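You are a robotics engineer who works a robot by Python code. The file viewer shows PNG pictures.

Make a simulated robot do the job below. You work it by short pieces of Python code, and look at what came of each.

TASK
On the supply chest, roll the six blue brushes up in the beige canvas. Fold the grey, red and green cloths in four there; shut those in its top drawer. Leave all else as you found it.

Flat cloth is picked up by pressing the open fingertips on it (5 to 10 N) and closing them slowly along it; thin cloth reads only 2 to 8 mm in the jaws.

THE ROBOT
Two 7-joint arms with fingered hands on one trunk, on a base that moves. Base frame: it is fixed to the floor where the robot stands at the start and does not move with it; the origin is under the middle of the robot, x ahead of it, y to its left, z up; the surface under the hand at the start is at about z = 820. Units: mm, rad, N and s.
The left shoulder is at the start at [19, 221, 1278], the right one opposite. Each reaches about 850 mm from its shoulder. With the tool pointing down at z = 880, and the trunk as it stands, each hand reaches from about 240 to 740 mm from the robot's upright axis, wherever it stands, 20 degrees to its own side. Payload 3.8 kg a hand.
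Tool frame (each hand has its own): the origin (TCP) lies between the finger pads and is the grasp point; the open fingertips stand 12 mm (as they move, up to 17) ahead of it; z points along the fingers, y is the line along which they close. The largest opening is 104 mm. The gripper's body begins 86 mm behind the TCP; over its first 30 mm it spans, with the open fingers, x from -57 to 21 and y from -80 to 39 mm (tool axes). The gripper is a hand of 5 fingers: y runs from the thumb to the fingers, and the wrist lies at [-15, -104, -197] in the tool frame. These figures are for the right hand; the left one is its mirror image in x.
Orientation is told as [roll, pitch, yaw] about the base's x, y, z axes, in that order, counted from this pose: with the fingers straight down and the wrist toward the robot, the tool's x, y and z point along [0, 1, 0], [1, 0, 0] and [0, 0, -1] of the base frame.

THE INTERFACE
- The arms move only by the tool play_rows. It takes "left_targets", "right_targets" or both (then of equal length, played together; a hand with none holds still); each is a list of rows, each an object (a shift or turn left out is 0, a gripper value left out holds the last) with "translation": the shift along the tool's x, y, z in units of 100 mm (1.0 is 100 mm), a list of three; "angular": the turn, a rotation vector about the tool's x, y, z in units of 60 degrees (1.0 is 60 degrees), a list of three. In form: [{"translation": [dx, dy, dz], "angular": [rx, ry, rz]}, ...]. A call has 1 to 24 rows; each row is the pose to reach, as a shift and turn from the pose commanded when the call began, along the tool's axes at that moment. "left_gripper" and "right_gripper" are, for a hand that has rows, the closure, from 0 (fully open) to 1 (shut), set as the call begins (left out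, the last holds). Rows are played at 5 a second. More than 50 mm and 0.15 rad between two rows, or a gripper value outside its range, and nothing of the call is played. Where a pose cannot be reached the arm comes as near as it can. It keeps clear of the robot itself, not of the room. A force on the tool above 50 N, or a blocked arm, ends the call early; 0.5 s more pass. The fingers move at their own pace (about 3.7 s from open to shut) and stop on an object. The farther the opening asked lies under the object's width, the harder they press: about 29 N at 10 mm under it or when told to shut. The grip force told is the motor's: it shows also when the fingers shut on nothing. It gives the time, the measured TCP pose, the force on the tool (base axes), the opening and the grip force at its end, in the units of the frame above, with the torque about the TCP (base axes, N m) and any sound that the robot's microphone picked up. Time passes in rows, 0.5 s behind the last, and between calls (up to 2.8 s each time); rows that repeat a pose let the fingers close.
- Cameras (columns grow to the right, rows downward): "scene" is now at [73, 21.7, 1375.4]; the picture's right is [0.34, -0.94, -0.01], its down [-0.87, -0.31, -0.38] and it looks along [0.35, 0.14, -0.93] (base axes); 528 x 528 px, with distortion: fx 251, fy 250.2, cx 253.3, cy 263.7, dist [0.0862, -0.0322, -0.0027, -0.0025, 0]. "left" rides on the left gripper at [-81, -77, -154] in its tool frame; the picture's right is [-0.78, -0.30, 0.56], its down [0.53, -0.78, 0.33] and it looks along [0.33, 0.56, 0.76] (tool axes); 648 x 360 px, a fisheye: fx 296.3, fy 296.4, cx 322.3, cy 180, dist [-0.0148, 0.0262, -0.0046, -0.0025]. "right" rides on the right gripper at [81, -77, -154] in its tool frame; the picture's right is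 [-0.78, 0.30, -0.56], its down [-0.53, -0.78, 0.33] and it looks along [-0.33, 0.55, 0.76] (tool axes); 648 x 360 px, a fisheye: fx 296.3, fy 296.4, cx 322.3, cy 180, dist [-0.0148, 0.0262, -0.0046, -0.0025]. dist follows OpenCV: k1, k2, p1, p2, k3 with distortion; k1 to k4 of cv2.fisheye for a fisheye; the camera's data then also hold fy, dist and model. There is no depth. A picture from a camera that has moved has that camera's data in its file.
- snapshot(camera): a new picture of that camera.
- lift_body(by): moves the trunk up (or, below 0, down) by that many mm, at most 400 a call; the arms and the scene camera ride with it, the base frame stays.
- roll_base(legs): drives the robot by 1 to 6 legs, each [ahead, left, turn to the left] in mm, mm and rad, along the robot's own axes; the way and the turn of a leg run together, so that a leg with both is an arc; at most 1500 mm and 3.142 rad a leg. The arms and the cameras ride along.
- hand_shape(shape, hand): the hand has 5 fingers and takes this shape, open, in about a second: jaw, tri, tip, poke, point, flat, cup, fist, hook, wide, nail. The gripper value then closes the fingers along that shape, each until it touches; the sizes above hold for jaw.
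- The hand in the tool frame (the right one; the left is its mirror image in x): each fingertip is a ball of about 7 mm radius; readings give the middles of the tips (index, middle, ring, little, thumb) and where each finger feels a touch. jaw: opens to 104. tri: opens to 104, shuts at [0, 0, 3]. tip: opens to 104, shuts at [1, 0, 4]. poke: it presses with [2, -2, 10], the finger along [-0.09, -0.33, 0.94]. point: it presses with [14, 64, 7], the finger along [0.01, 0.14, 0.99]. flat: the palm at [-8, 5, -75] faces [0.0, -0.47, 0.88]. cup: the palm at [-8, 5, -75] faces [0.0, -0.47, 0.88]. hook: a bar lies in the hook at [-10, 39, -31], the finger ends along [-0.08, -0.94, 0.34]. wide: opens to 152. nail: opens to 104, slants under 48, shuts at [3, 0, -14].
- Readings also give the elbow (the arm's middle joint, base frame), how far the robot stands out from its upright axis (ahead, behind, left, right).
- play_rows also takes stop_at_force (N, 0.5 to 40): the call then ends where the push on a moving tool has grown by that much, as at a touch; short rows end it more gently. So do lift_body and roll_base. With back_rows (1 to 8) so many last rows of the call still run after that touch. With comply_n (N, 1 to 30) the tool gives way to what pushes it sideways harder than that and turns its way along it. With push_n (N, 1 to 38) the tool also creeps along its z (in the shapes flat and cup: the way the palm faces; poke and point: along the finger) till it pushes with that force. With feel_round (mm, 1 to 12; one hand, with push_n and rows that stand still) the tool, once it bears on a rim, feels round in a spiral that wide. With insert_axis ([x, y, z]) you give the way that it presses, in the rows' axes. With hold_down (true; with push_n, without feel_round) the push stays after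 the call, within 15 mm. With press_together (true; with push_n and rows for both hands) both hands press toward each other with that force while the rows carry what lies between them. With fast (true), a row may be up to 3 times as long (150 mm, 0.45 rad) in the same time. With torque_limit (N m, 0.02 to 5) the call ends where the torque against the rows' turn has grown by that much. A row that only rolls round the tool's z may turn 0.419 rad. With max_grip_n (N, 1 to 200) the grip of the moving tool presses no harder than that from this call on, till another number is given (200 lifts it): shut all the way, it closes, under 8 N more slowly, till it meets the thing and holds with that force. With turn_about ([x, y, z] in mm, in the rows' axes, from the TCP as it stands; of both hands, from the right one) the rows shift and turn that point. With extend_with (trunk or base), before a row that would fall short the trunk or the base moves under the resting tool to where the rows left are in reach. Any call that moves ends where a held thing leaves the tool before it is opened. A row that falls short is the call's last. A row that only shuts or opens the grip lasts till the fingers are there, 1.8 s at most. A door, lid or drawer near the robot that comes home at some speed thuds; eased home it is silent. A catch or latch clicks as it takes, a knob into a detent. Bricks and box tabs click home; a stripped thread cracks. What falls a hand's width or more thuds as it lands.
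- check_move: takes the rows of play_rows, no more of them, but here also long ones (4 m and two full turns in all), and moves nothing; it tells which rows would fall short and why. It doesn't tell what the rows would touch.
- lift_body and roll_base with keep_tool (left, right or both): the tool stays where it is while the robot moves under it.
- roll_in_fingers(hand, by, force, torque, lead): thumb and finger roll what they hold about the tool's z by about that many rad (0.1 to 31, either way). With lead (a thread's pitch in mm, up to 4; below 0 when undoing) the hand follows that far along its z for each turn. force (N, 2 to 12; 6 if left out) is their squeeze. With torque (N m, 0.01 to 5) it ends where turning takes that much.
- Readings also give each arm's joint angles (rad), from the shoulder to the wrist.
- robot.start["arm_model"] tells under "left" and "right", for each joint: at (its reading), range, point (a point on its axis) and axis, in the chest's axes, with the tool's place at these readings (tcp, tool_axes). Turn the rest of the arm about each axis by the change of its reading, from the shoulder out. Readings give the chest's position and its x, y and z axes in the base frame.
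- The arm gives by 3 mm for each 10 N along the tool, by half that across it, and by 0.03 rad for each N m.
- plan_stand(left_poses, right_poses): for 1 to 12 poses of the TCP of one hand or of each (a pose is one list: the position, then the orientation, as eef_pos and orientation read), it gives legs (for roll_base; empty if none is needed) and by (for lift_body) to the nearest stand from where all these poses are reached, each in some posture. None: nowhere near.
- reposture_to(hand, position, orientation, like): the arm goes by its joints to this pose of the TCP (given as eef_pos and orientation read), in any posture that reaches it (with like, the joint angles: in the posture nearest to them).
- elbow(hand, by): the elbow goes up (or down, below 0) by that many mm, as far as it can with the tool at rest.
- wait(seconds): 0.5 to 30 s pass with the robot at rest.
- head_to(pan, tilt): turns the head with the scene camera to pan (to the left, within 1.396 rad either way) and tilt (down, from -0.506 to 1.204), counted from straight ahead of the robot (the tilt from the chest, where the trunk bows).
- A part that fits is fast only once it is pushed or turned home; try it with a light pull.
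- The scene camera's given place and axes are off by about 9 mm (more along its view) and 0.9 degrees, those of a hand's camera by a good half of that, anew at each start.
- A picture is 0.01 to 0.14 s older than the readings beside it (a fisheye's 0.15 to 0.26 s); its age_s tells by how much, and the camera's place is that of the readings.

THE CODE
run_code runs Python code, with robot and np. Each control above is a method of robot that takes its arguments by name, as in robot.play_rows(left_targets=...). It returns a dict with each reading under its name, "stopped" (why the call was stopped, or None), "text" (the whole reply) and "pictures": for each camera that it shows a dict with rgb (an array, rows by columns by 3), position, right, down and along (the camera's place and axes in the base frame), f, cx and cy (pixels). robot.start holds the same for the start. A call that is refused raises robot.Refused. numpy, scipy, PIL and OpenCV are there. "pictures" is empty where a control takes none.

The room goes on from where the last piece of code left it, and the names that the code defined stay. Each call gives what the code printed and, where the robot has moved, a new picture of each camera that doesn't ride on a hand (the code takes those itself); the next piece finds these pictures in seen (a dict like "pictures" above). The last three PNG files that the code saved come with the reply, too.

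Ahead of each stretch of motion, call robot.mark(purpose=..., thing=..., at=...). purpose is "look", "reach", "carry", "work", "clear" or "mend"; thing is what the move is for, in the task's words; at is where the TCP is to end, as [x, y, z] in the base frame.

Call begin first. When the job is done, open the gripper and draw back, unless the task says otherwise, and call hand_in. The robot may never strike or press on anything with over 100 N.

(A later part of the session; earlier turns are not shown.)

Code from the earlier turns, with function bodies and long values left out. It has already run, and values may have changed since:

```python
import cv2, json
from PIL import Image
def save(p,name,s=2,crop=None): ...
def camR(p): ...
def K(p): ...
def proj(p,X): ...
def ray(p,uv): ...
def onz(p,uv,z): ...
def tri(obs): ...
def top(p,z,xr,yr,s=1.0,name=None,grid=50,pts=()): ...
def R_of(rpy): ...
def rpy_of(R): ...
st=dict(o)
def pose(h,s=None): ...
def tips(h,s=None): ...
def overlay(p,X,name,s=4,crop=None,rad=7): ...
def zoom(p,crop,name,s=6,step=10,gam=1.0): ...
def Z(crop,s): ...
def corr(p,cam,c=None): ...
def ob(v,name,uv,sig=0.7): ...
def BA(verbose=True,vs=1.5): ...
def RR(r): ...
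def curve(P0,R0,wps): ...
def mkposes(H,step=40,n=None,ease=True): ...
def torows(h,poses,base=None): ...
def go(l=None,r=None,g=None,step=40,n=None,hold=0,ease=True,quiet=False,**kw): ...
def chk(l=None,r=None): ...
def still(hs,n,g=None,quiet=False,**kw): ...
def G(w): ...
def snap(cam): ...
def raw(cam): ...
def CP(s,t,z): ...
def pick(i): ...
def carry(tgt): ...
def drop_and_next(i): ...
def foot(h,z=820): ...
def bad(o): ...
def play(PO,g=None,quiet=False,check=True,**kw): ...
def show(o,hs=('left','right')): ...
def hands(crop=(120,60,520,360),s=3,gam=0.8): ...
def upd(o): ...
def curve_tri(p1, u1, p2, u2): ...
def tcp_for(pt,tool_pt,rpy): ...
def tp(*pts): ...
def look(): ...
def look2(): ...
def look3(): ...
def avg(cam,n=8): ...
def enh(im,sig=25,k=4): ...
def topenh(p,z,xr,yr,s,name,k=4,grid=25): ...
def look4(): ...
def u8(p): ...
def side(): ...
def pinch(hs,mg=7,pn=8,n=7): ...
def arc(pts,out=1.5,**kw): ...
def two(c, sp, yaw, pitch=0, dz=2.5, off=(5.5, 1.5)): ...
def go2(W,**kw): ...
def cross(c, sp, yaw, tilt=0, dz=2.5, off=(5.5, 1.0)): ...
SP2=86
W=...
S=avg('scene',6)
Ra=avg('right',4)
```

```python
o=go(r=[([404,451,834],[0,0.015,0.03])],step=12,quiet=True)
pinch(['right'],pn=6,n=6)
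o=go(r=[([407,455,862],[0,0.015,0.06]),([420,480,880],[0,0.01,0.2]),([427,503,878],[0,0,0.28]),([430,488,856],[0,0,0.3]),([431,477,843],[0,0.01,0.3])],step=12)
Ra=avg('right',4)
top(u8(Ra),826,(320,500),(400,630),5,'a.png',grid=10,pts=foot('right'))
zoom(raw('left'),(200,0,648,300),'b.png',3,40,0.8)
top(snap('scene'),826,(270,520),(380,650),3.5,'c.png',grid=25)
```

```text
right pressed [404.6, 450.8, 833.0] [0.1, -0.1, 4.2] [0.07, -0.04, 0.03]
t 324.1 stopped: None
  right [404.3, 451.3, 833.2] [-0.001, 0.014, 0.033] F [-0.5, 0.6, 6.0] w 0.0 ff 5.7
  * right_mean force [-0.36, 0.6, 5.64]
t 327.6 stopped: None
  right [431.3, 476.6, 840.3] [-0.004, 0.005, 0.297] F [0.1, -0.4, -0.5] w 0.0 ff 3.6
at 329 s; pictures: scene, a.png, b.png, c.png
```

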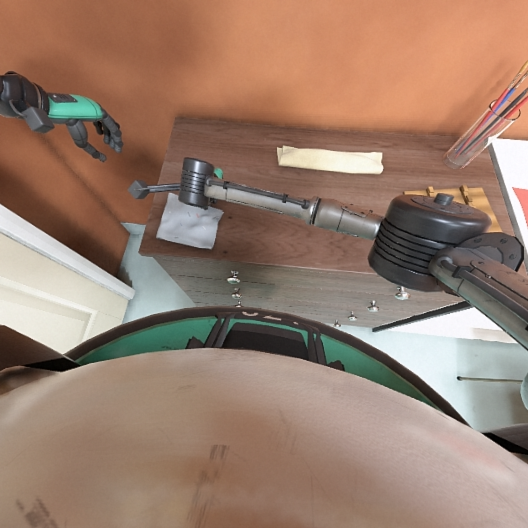

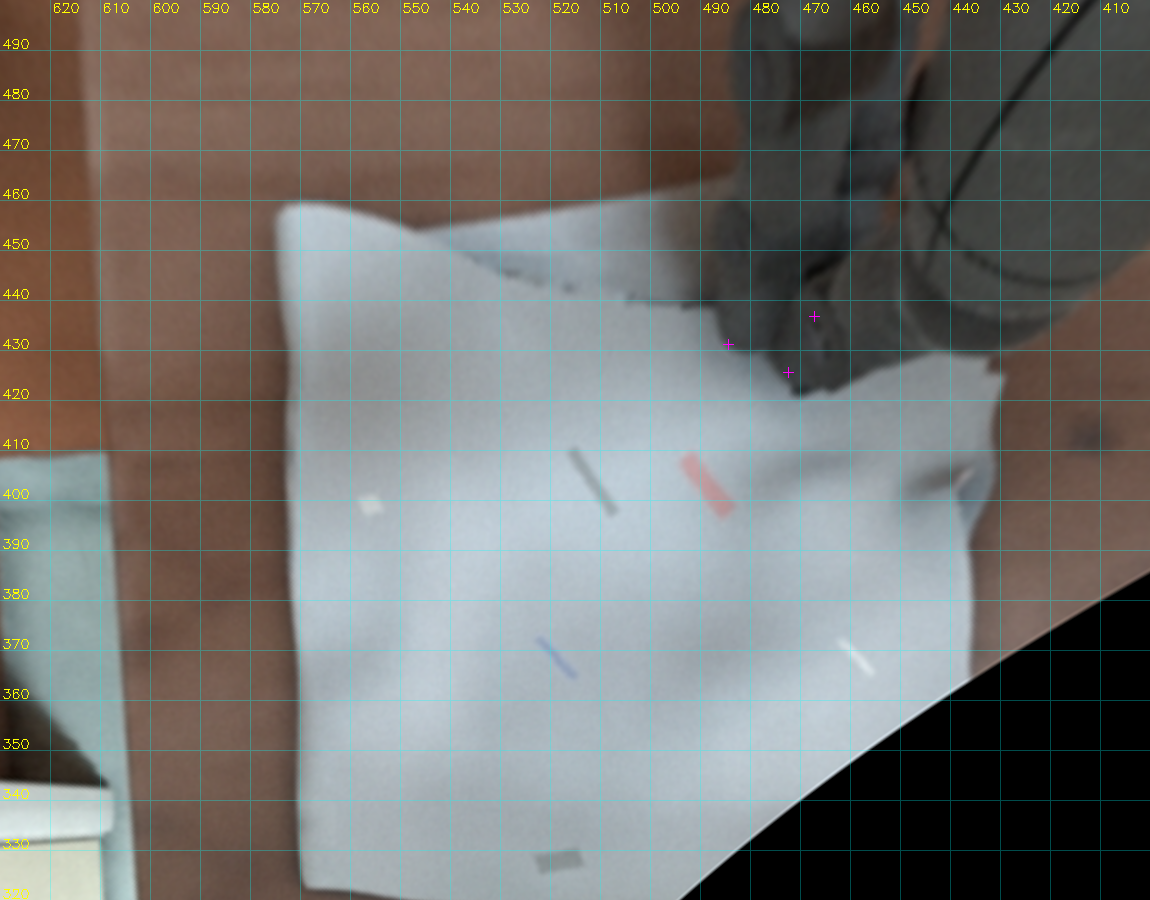

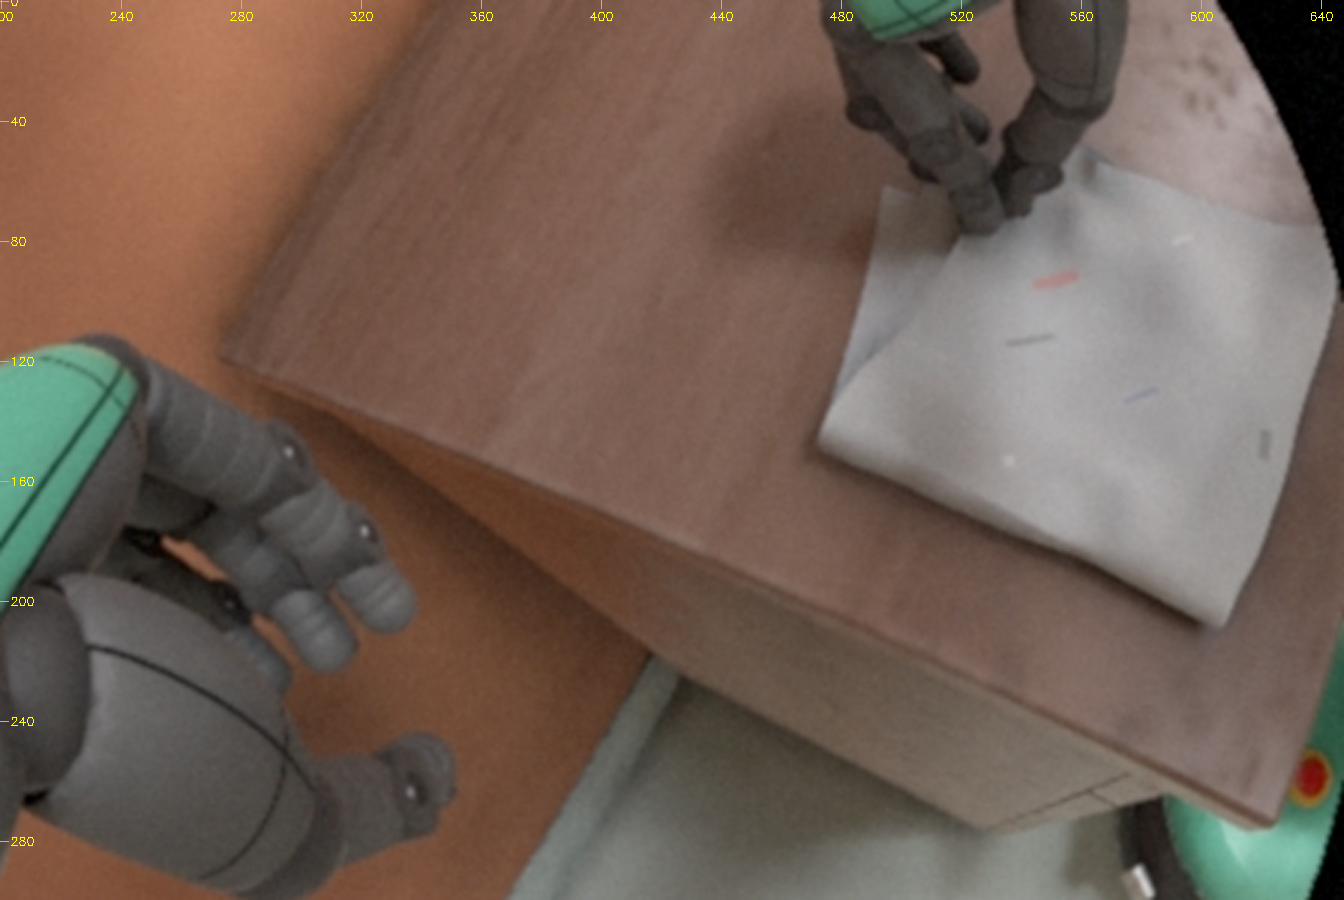

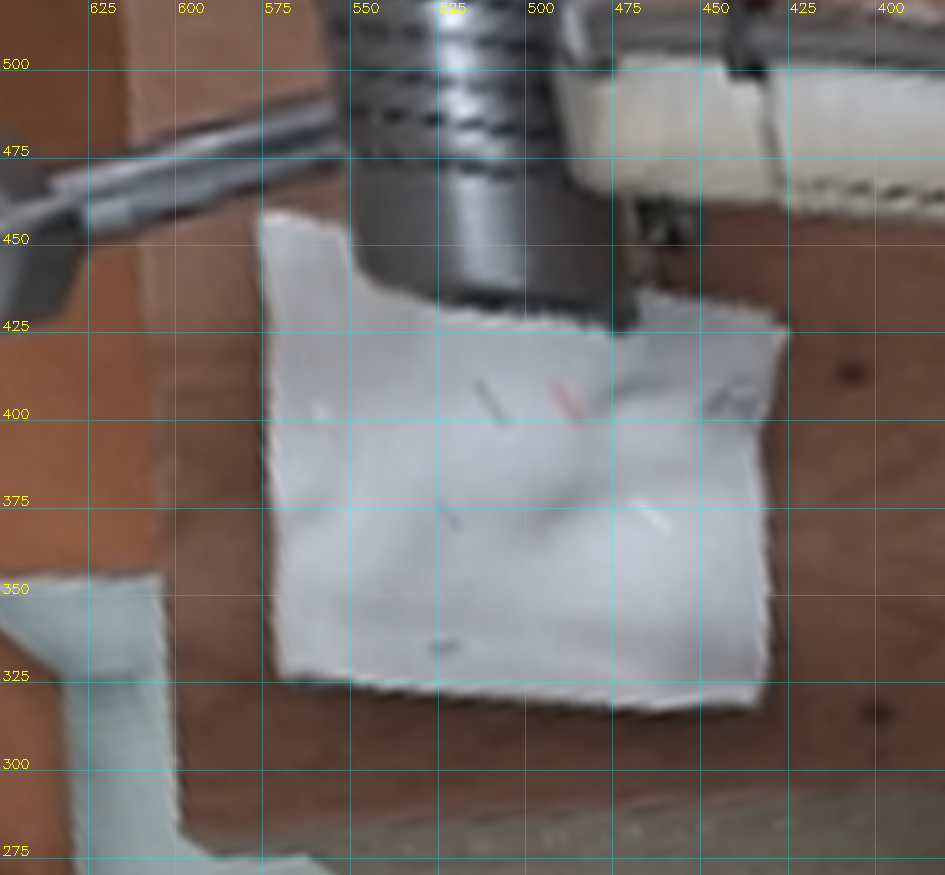

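```python
robot.mark(purpose='mend',thing='grey cloth',at=[393,447,833])
o=go(r=[([425,470,858],[0,0.01,0.2]),([393,447,860],[0,0.015,0.0])],g=G(40),n=8,quiet=True)
Ra=avg('right',3)
top(u8(Ra),824,(310,500),(400,610),5,'a.png',grid=10,pts=foot('right'))
```

```text
at 332 s; pictures: scene, a.png
```

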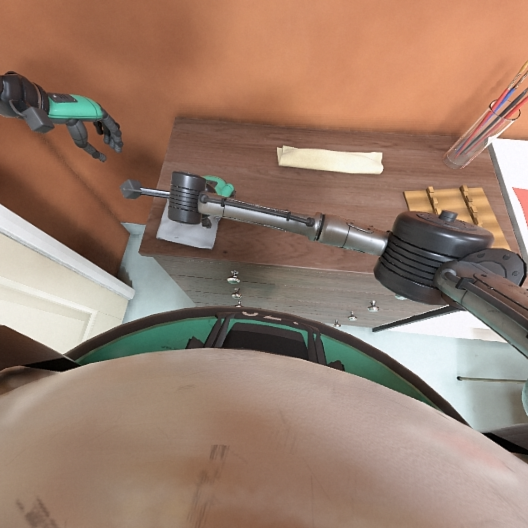

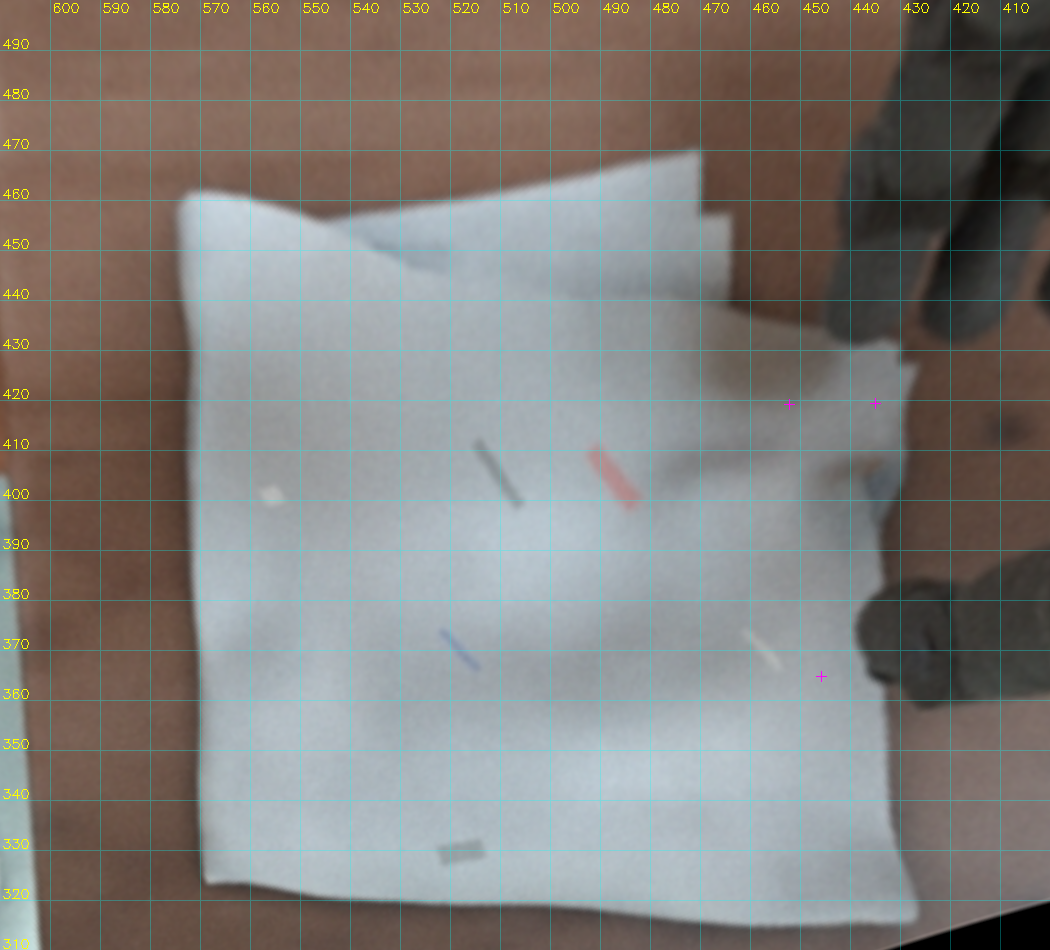

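```python
o=go(r=[([393,448,833.5],[0,0.015,0.0])],step=12,quiet=True)
pinch(['right'],pn=7,n=7)
o=go(r=[([395,451,858],[0,0.015,0.03])],step=12)
zoom(raw('right'),(120,60,520,360),'a.png',3,40,0.8)
zoom(raw('left'),(400,0,648,220),'b.png',5,40,0.8)
```

```text
right pressed [393.3, 448.5, 833.3] [-0.1, 0.2, 6.2] [0.1, -0.07, 0.03]
t 337.2 stopped: None
  right [392.6, 448.8, 834.4] [0.0, 0.012, -0.003] F [-1.3, -0.5, 6.5] w 0.0 ff 6.5
  * right_mean force [-1.16, -0.4, 7.05]
t 338.4 stopped: None
  right [395.7, 449.9, 854.2] [-0.004, 0.012, 0.028] F [0.3, -0.3, -0.6] w 0.0 ff 6.9
at 338 s; pictures: scene, a.png, b.png
```

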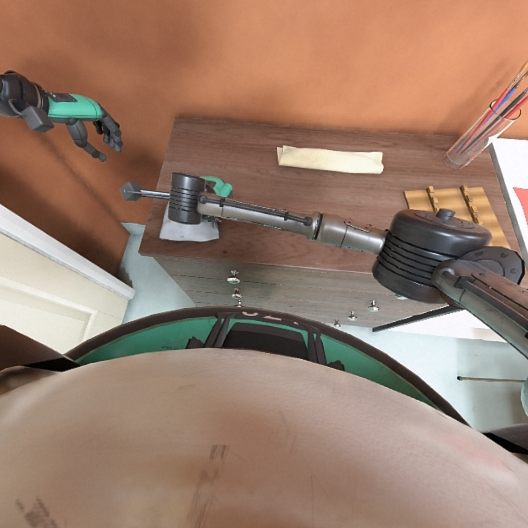

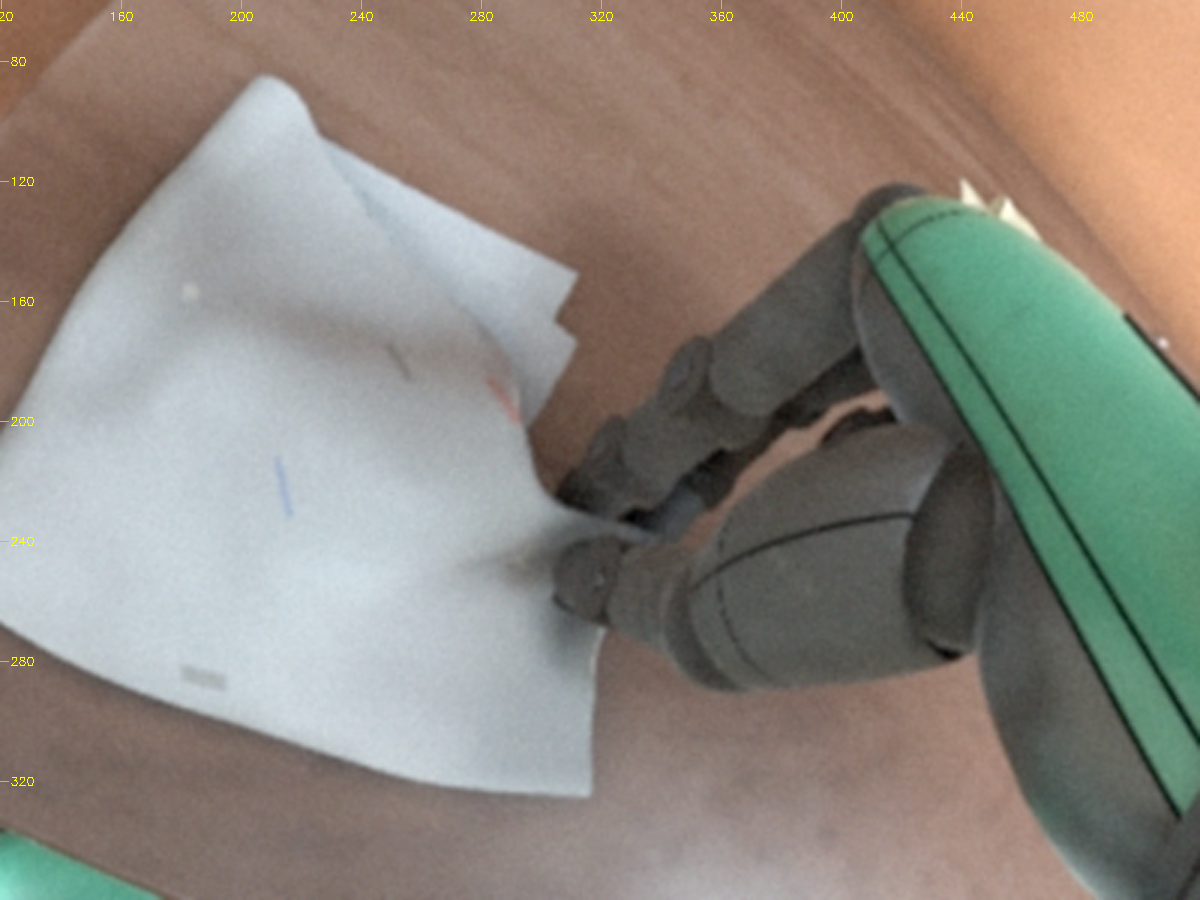

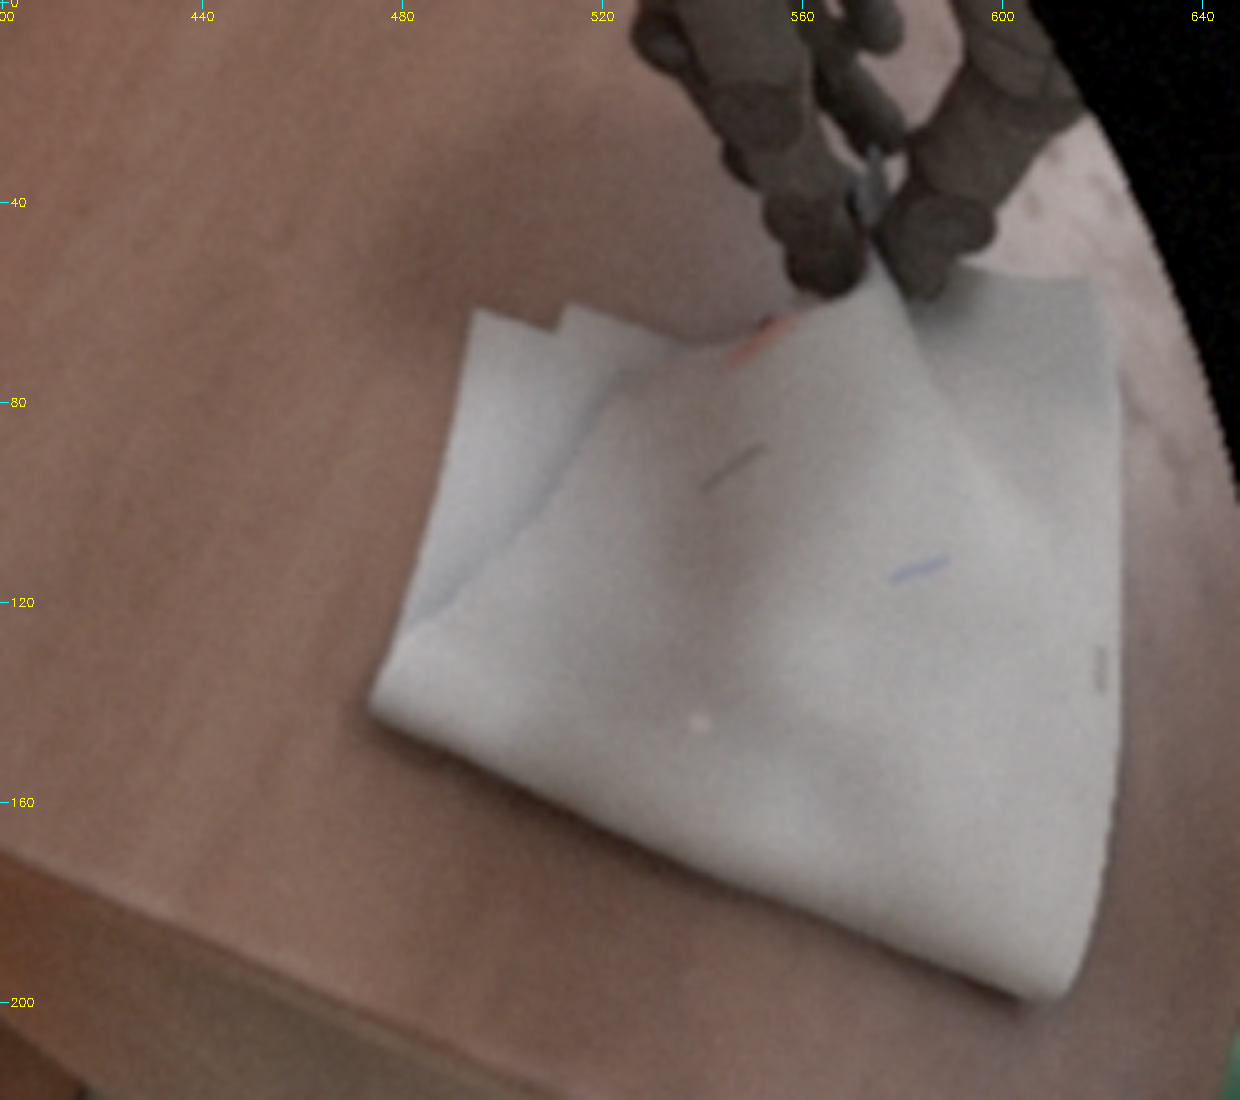

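```python
Ra=avg('right',2)
c1=onz(Ra,Z((120,60),3)(578,275),823); c2=onz(Ra,Z((120,60),3)(577,343),824); print(c1,c2)
cb=(np.array(c1)+np.array(c2))/2
dy=0.16; Rz=np.array([[np.cos(dy),-np.sin(dy)],[np.sin(dy),np.cos(dy)]])
T=cb[:2]+Rz@np.array([-36,19.]); print(T)
o=go(r=[([408,475,880],[0,0.01,0.1]),([T[0]-3,T[1]+28,880],[0,0,0.16]),([T[0]-1,T[1]+12,858],[0,0,0.16]),([T[0],T[1],841],[0,0.01,0.16])],step=12)
Ra=avg('right',4)
top(u8(Ra),826,(310,500),(400,630),5,'a.png',grid=10,pts=foot('right'))
zoom(raw('left'),(400,0,648,220),'b.png',5,40,0.8)
top(snap('scene'),826,(270,520),(380,650),3.5,'c.png',grid=25)
```

```text
[[470.218 469.897 823.   ]] [[450.864 462.46  824.   ]]
Traceback (most recent call last):
  File "code110", line 6, in <module>
    T=cb[:2]+Rz@np.array([-36,19.]); print(T)
      ~~~~~~^~~~~~~~~~~~~~~~~~~~~~~
ValueError: operands could not be broadcast together with shapes (1,3) (2,)
at 338 s; pictures: none, as the robot has not moved
```

```python
cb=cb.ravel()
T=cb[:2]+Rz@np.array([-36,19.]); print(T)
o=go(r=[([408,475,880],[0,0.01,0.1]),([T[0]-3,T[1]+28,880],[0,0,0.16]),([T[0]-1,T[1]+12,858],[0,0,0.16]),([T[0],T[1],841],[0,0.01,0.16])],step=12)
Ra=avg('right',4)
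top(u8(Ra),826,(310,500),(400,630),5,'a.png',grid=10,pts=foot('right'))
zoom(raw('left'),(400,0,648,220),'b.png',5,40,0.8)
top(snap('scene'),826,(270,520),(380,650),3.5,'c.png',grid=25)
```

```text
[421.974 479.2  ]
t 341.4 stopped: None
  right [421.7, 479.6, 841.3] [-0.002, 0.014, 0.155] F [0.6, -0.2, 0.2] w 0.0 ff 7.1
at 341 s; pictures: scene, a.png, b.png, c.png
```

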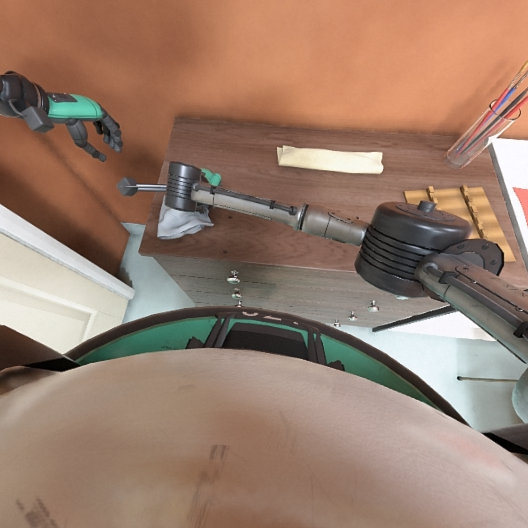

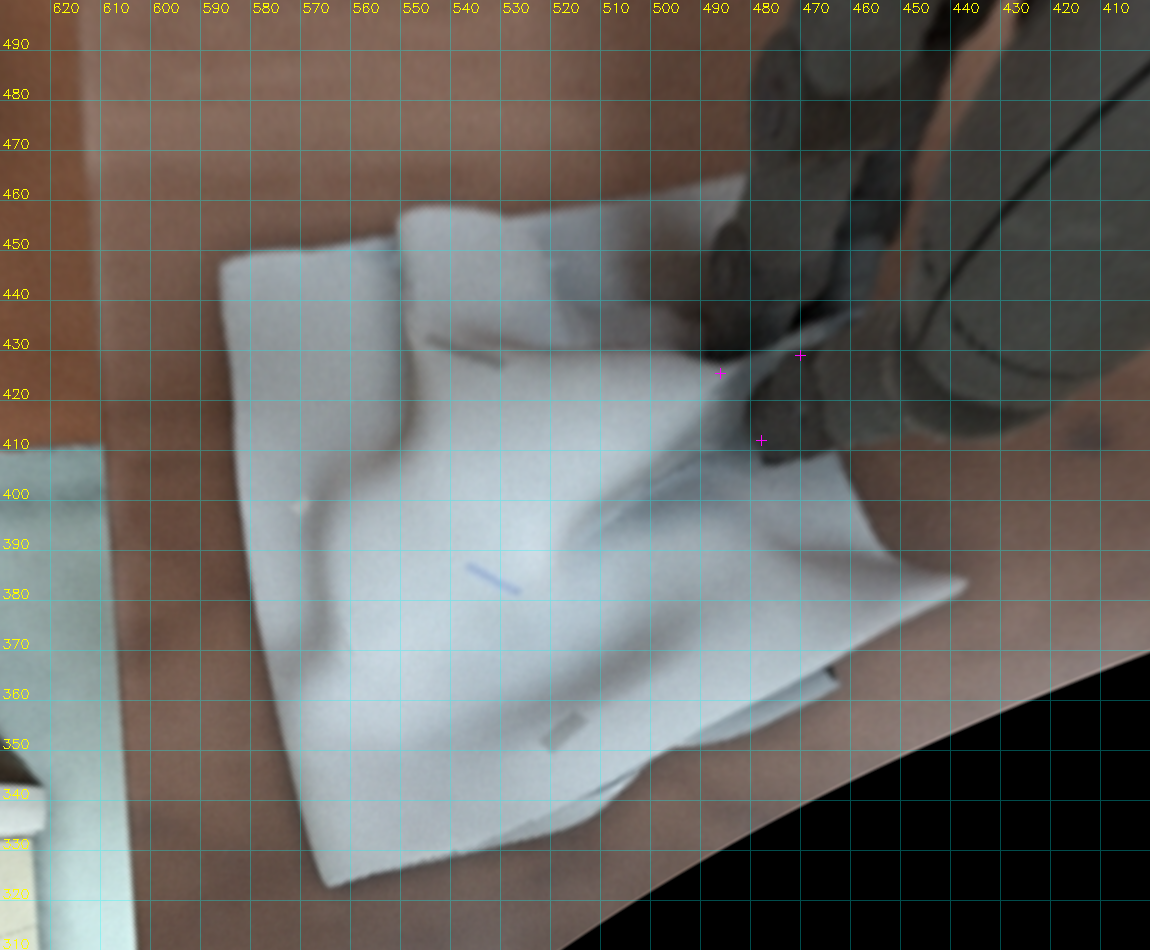

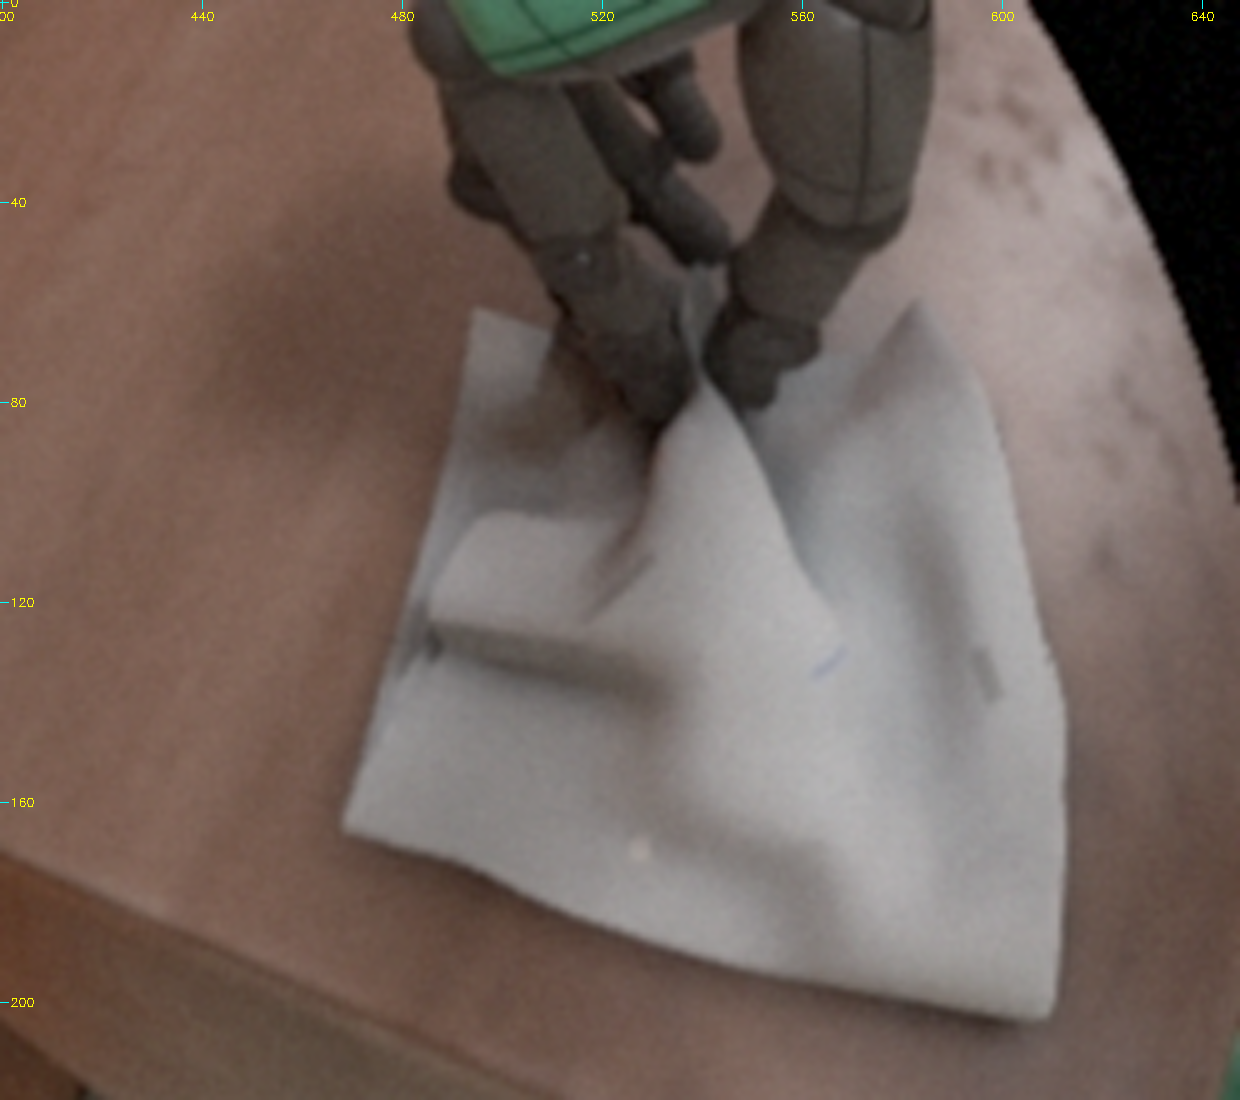

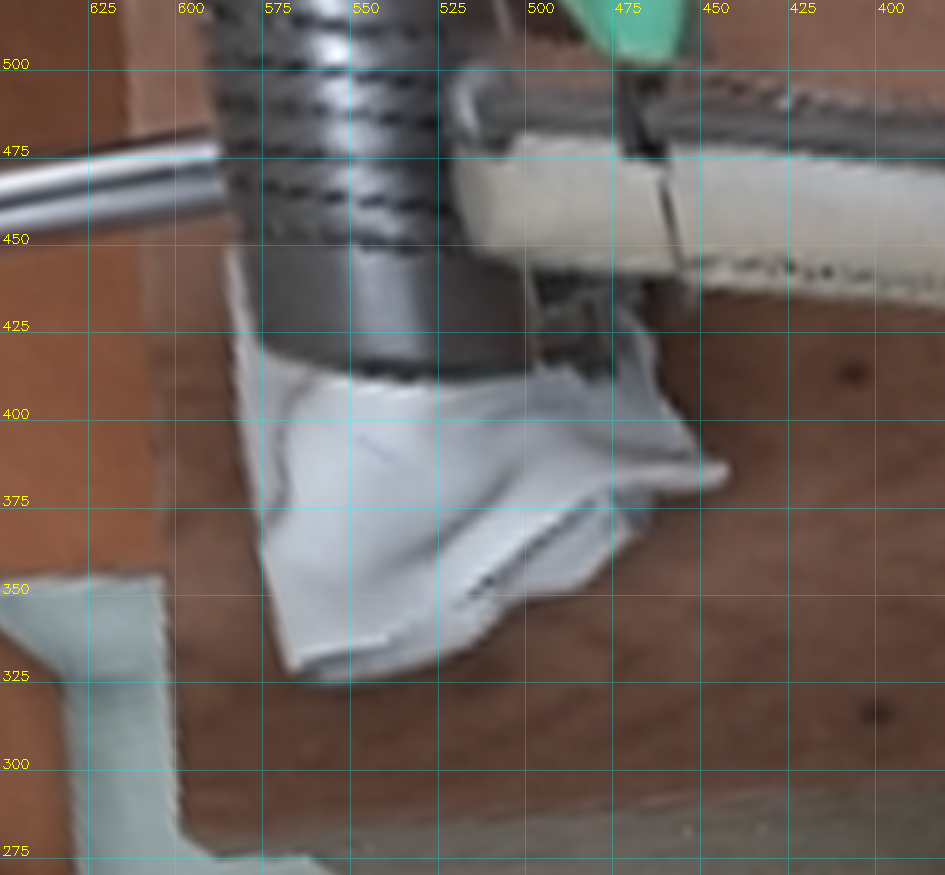

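```python
P0,R0=pose('right')
play({'right':[(P0+[0,0,-2],R0),(P0+[0,0,-3],R0)]},push_n=2.5,quiet=True)
o=still(['right'],8,g=G(44),push_n=2.5)
robot.mark(purpose='clear',thing='grey cloth',at=[400,340,905])
o=go(r=[([422,478,870],[0,0,0.16]),([400,340,905],[0,0,0.5])],step=30)
S=avg('scene',5)
top(u8(S),826,(270,520),(380,650),4,'c.png',grid=25)
zoom(raw('left'),(400,0,648,220),'b.png',5,40,0.8); zoom(raw('right'),(0,0,400,300),'a.png',3,40,1.0)
```

```text
t 344.7 stopped: None
  right [422.4, 480.2, 833.9] [0.0, 0.01, 0.155] F [1.3, -0.6, 2.9] w 39.1 ff 0.6
  * right_mean force [0.79, -0.45, 1.66]
t 346.9 stopped: None
  right [399.8, 339.9, 904.6] [0.003, 0.002, 0.504] F [0.3, -0.3, -0.5] w 43.1 ff 0.0
at 347 s; pictures: scene, c.png, b.png, a.png
```

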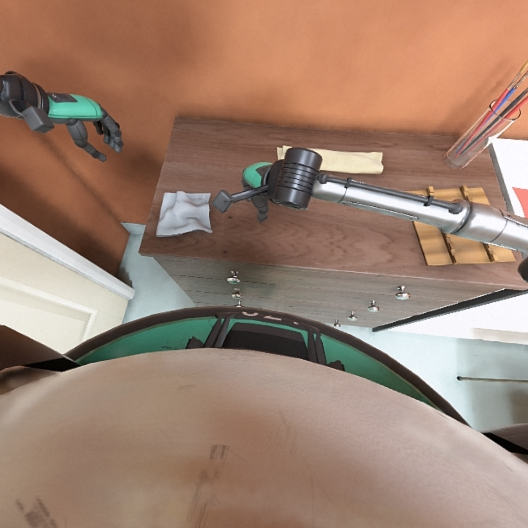

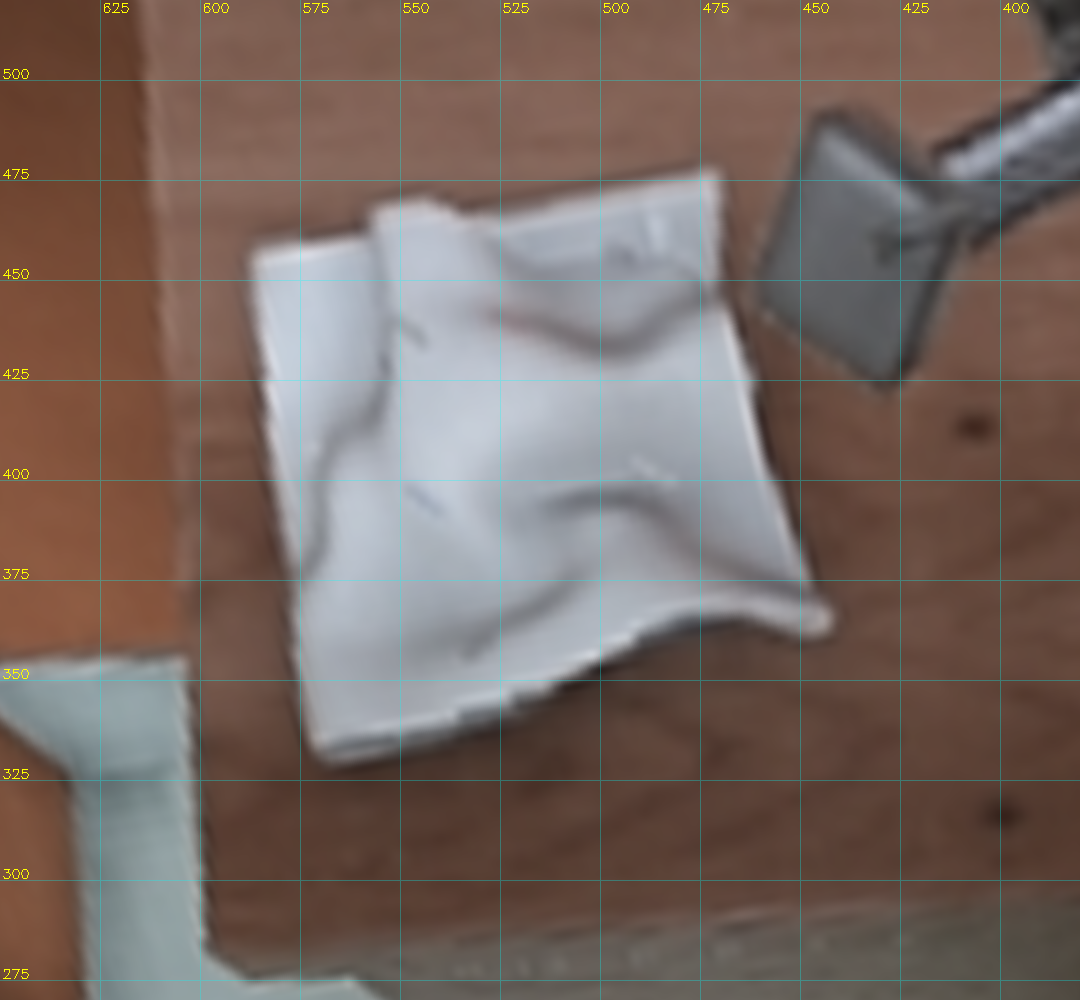

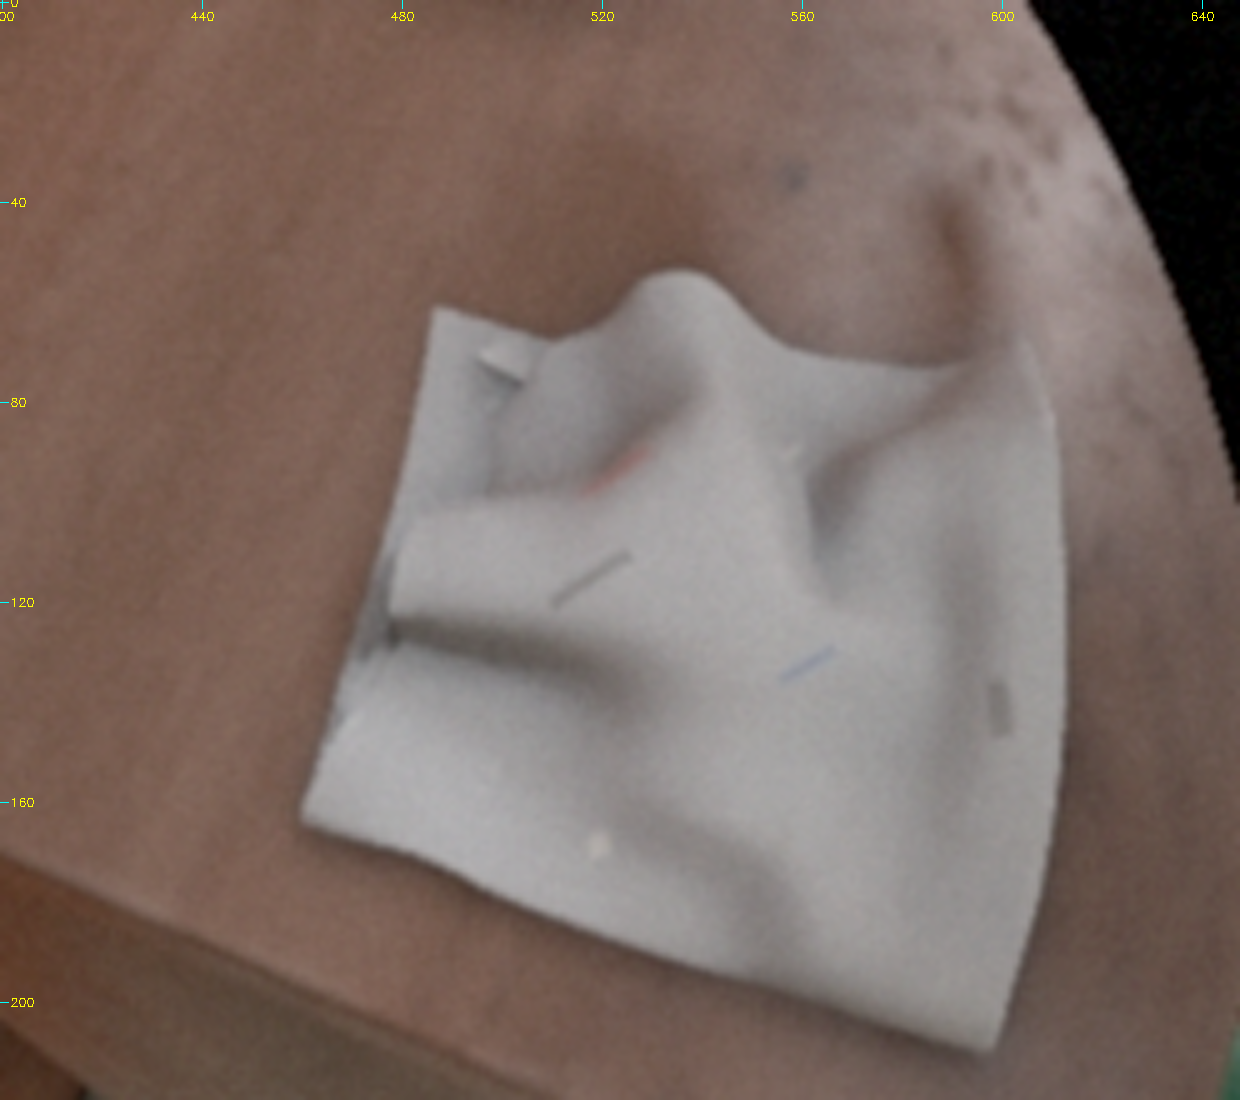

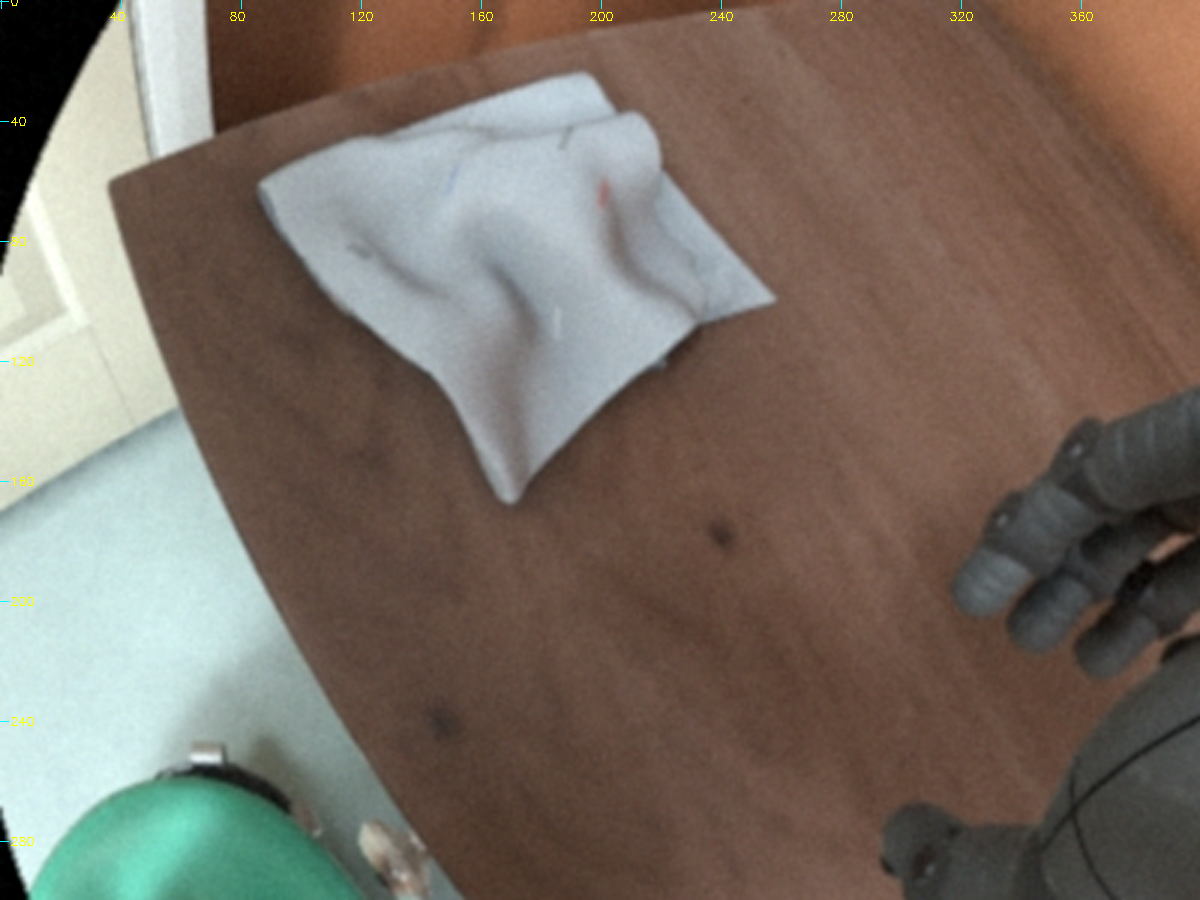

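```python
robot.mark(purpose='look',thing='red cloth',at=pose('right')[0].tolist())
o=upd(robot.head_to(pan=-0.75,tilt=0.95))
S=avg('scene',4)
Image.fromarray(cv2.resize(u8(S)['rgb'],None,fx=2.2,fy=2.2,interpolation=cv2.INTER_CUBIC)).save('a.png')
top(u8(S),0,(-700,700),(-1500,100),0.7,'b.png',grid=100)
```

```text
at 349 s; pictures: scene, a.png, b.png
```

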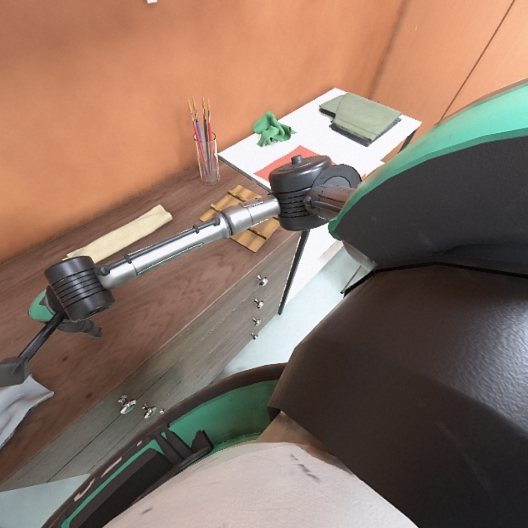

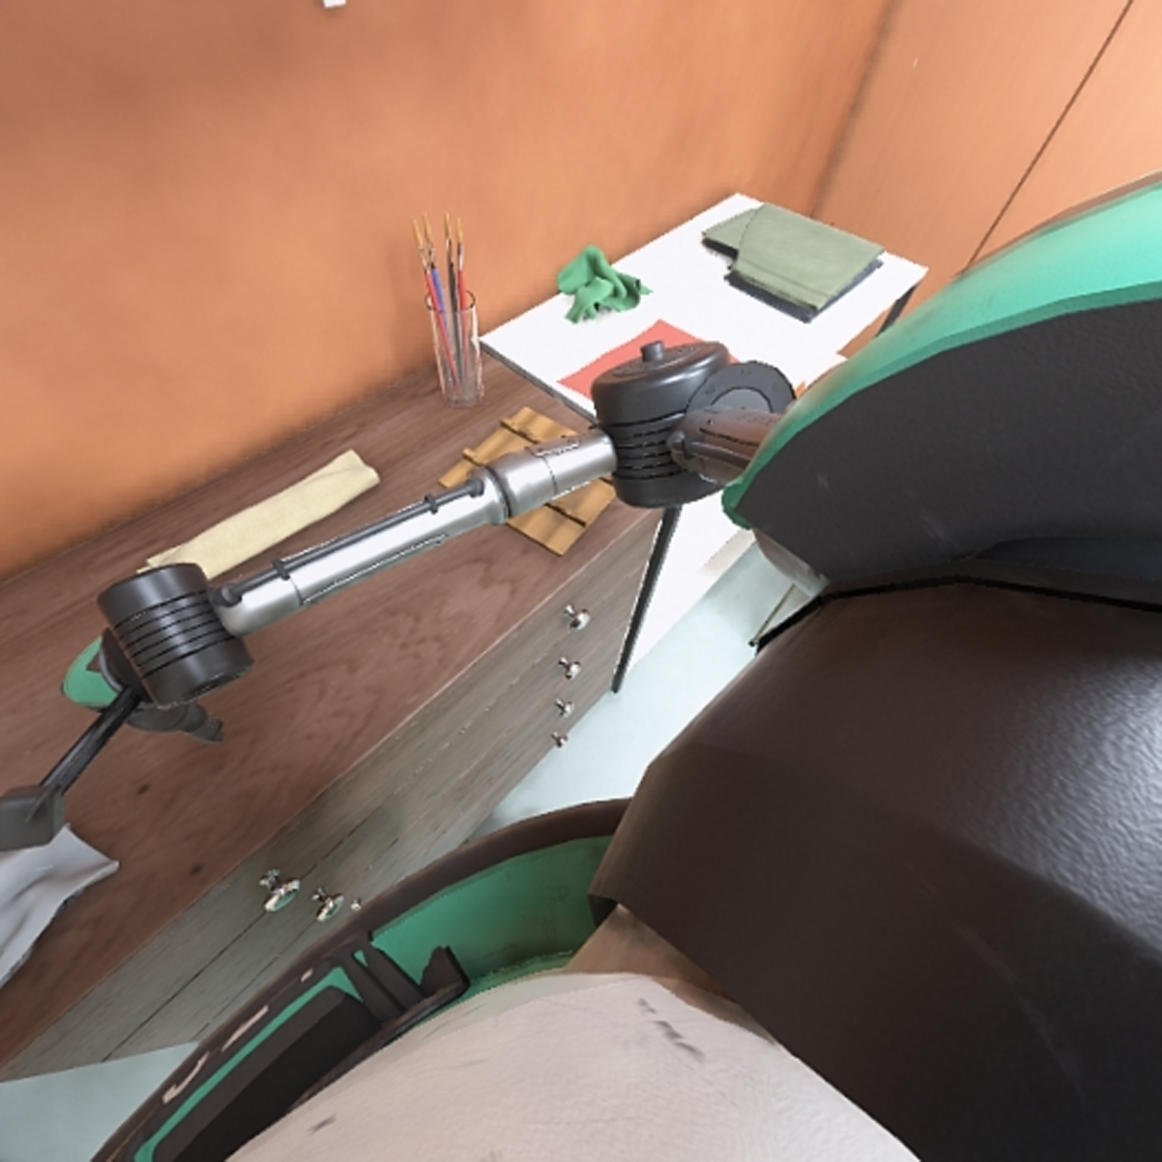

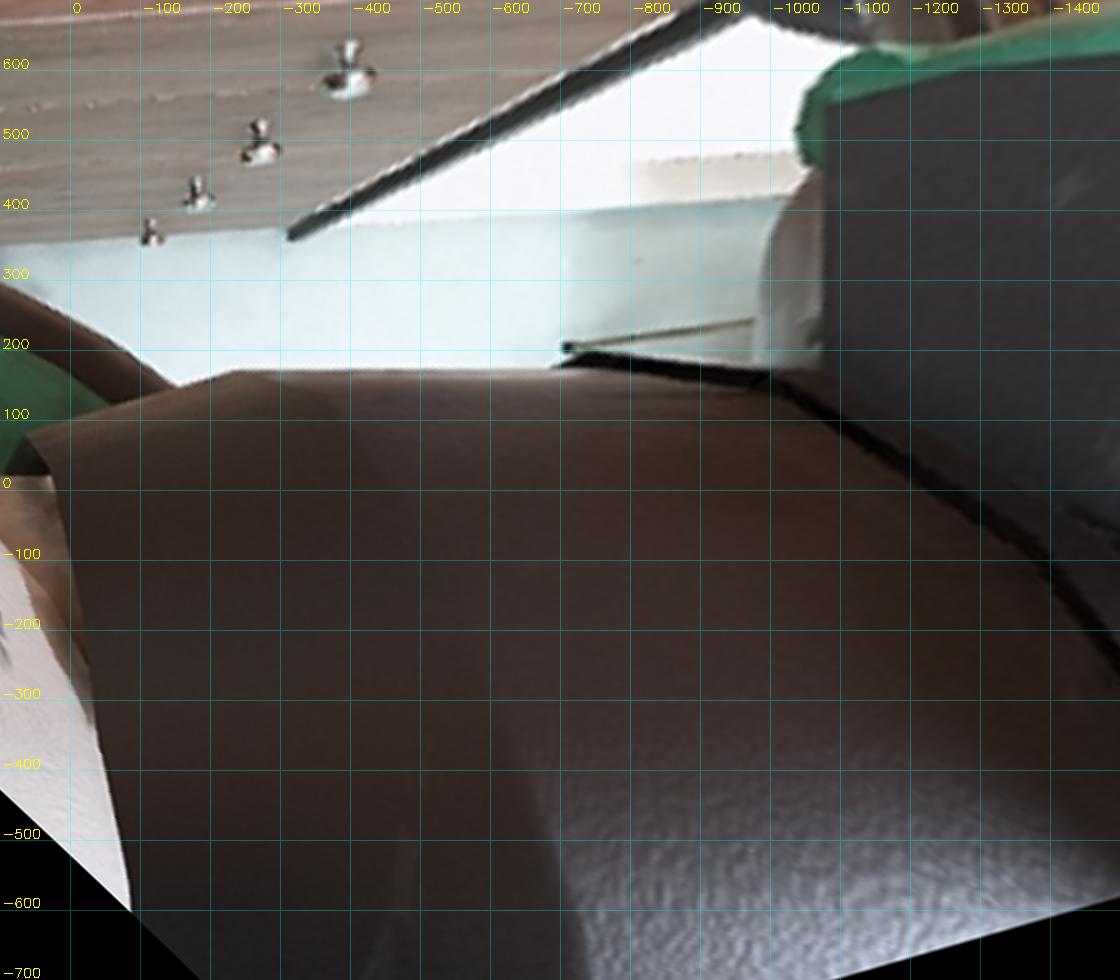

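```python
robot.mark(purpose='reach',thing='red cloth',at=[485,-320,836])
o=upd(robot.roll_base(legs=[[0,-545,0]])); show(o); print(st['robot x, y, heading'],st['stands out'])
o=upd(robot.head_to(pan=-0.2,tilt=1.1))
S=avg('scene',5)
Image.fromarray(cv2.resize(u8(S)['rgb'],None,fx=2.2,fy=2.2,interpolation=cv2.INTER_CUBIC)).save('a.png')
top(u8(S),824,(300,850),(-760,-230),2.2,'b.png',grid=25)
```

```text
t 352.1 stopped: None
  left [480.5, 149.7, 925.0] [0.005, -0.002, -0.501] F [0.1, -0.1, -0.1] w 23.0 ff 0.1
  right [401.4, -200.9, 904.2] [0.002, 0.002, 0.506] F [0.3, -0.1, -0.3] w 43.1 ff 0.0
[3.2, -252.5, 0.002] [540.0, 320.0, 560.0, 390.0]
at 353 s; pictures: scene, a.png, b.png
```

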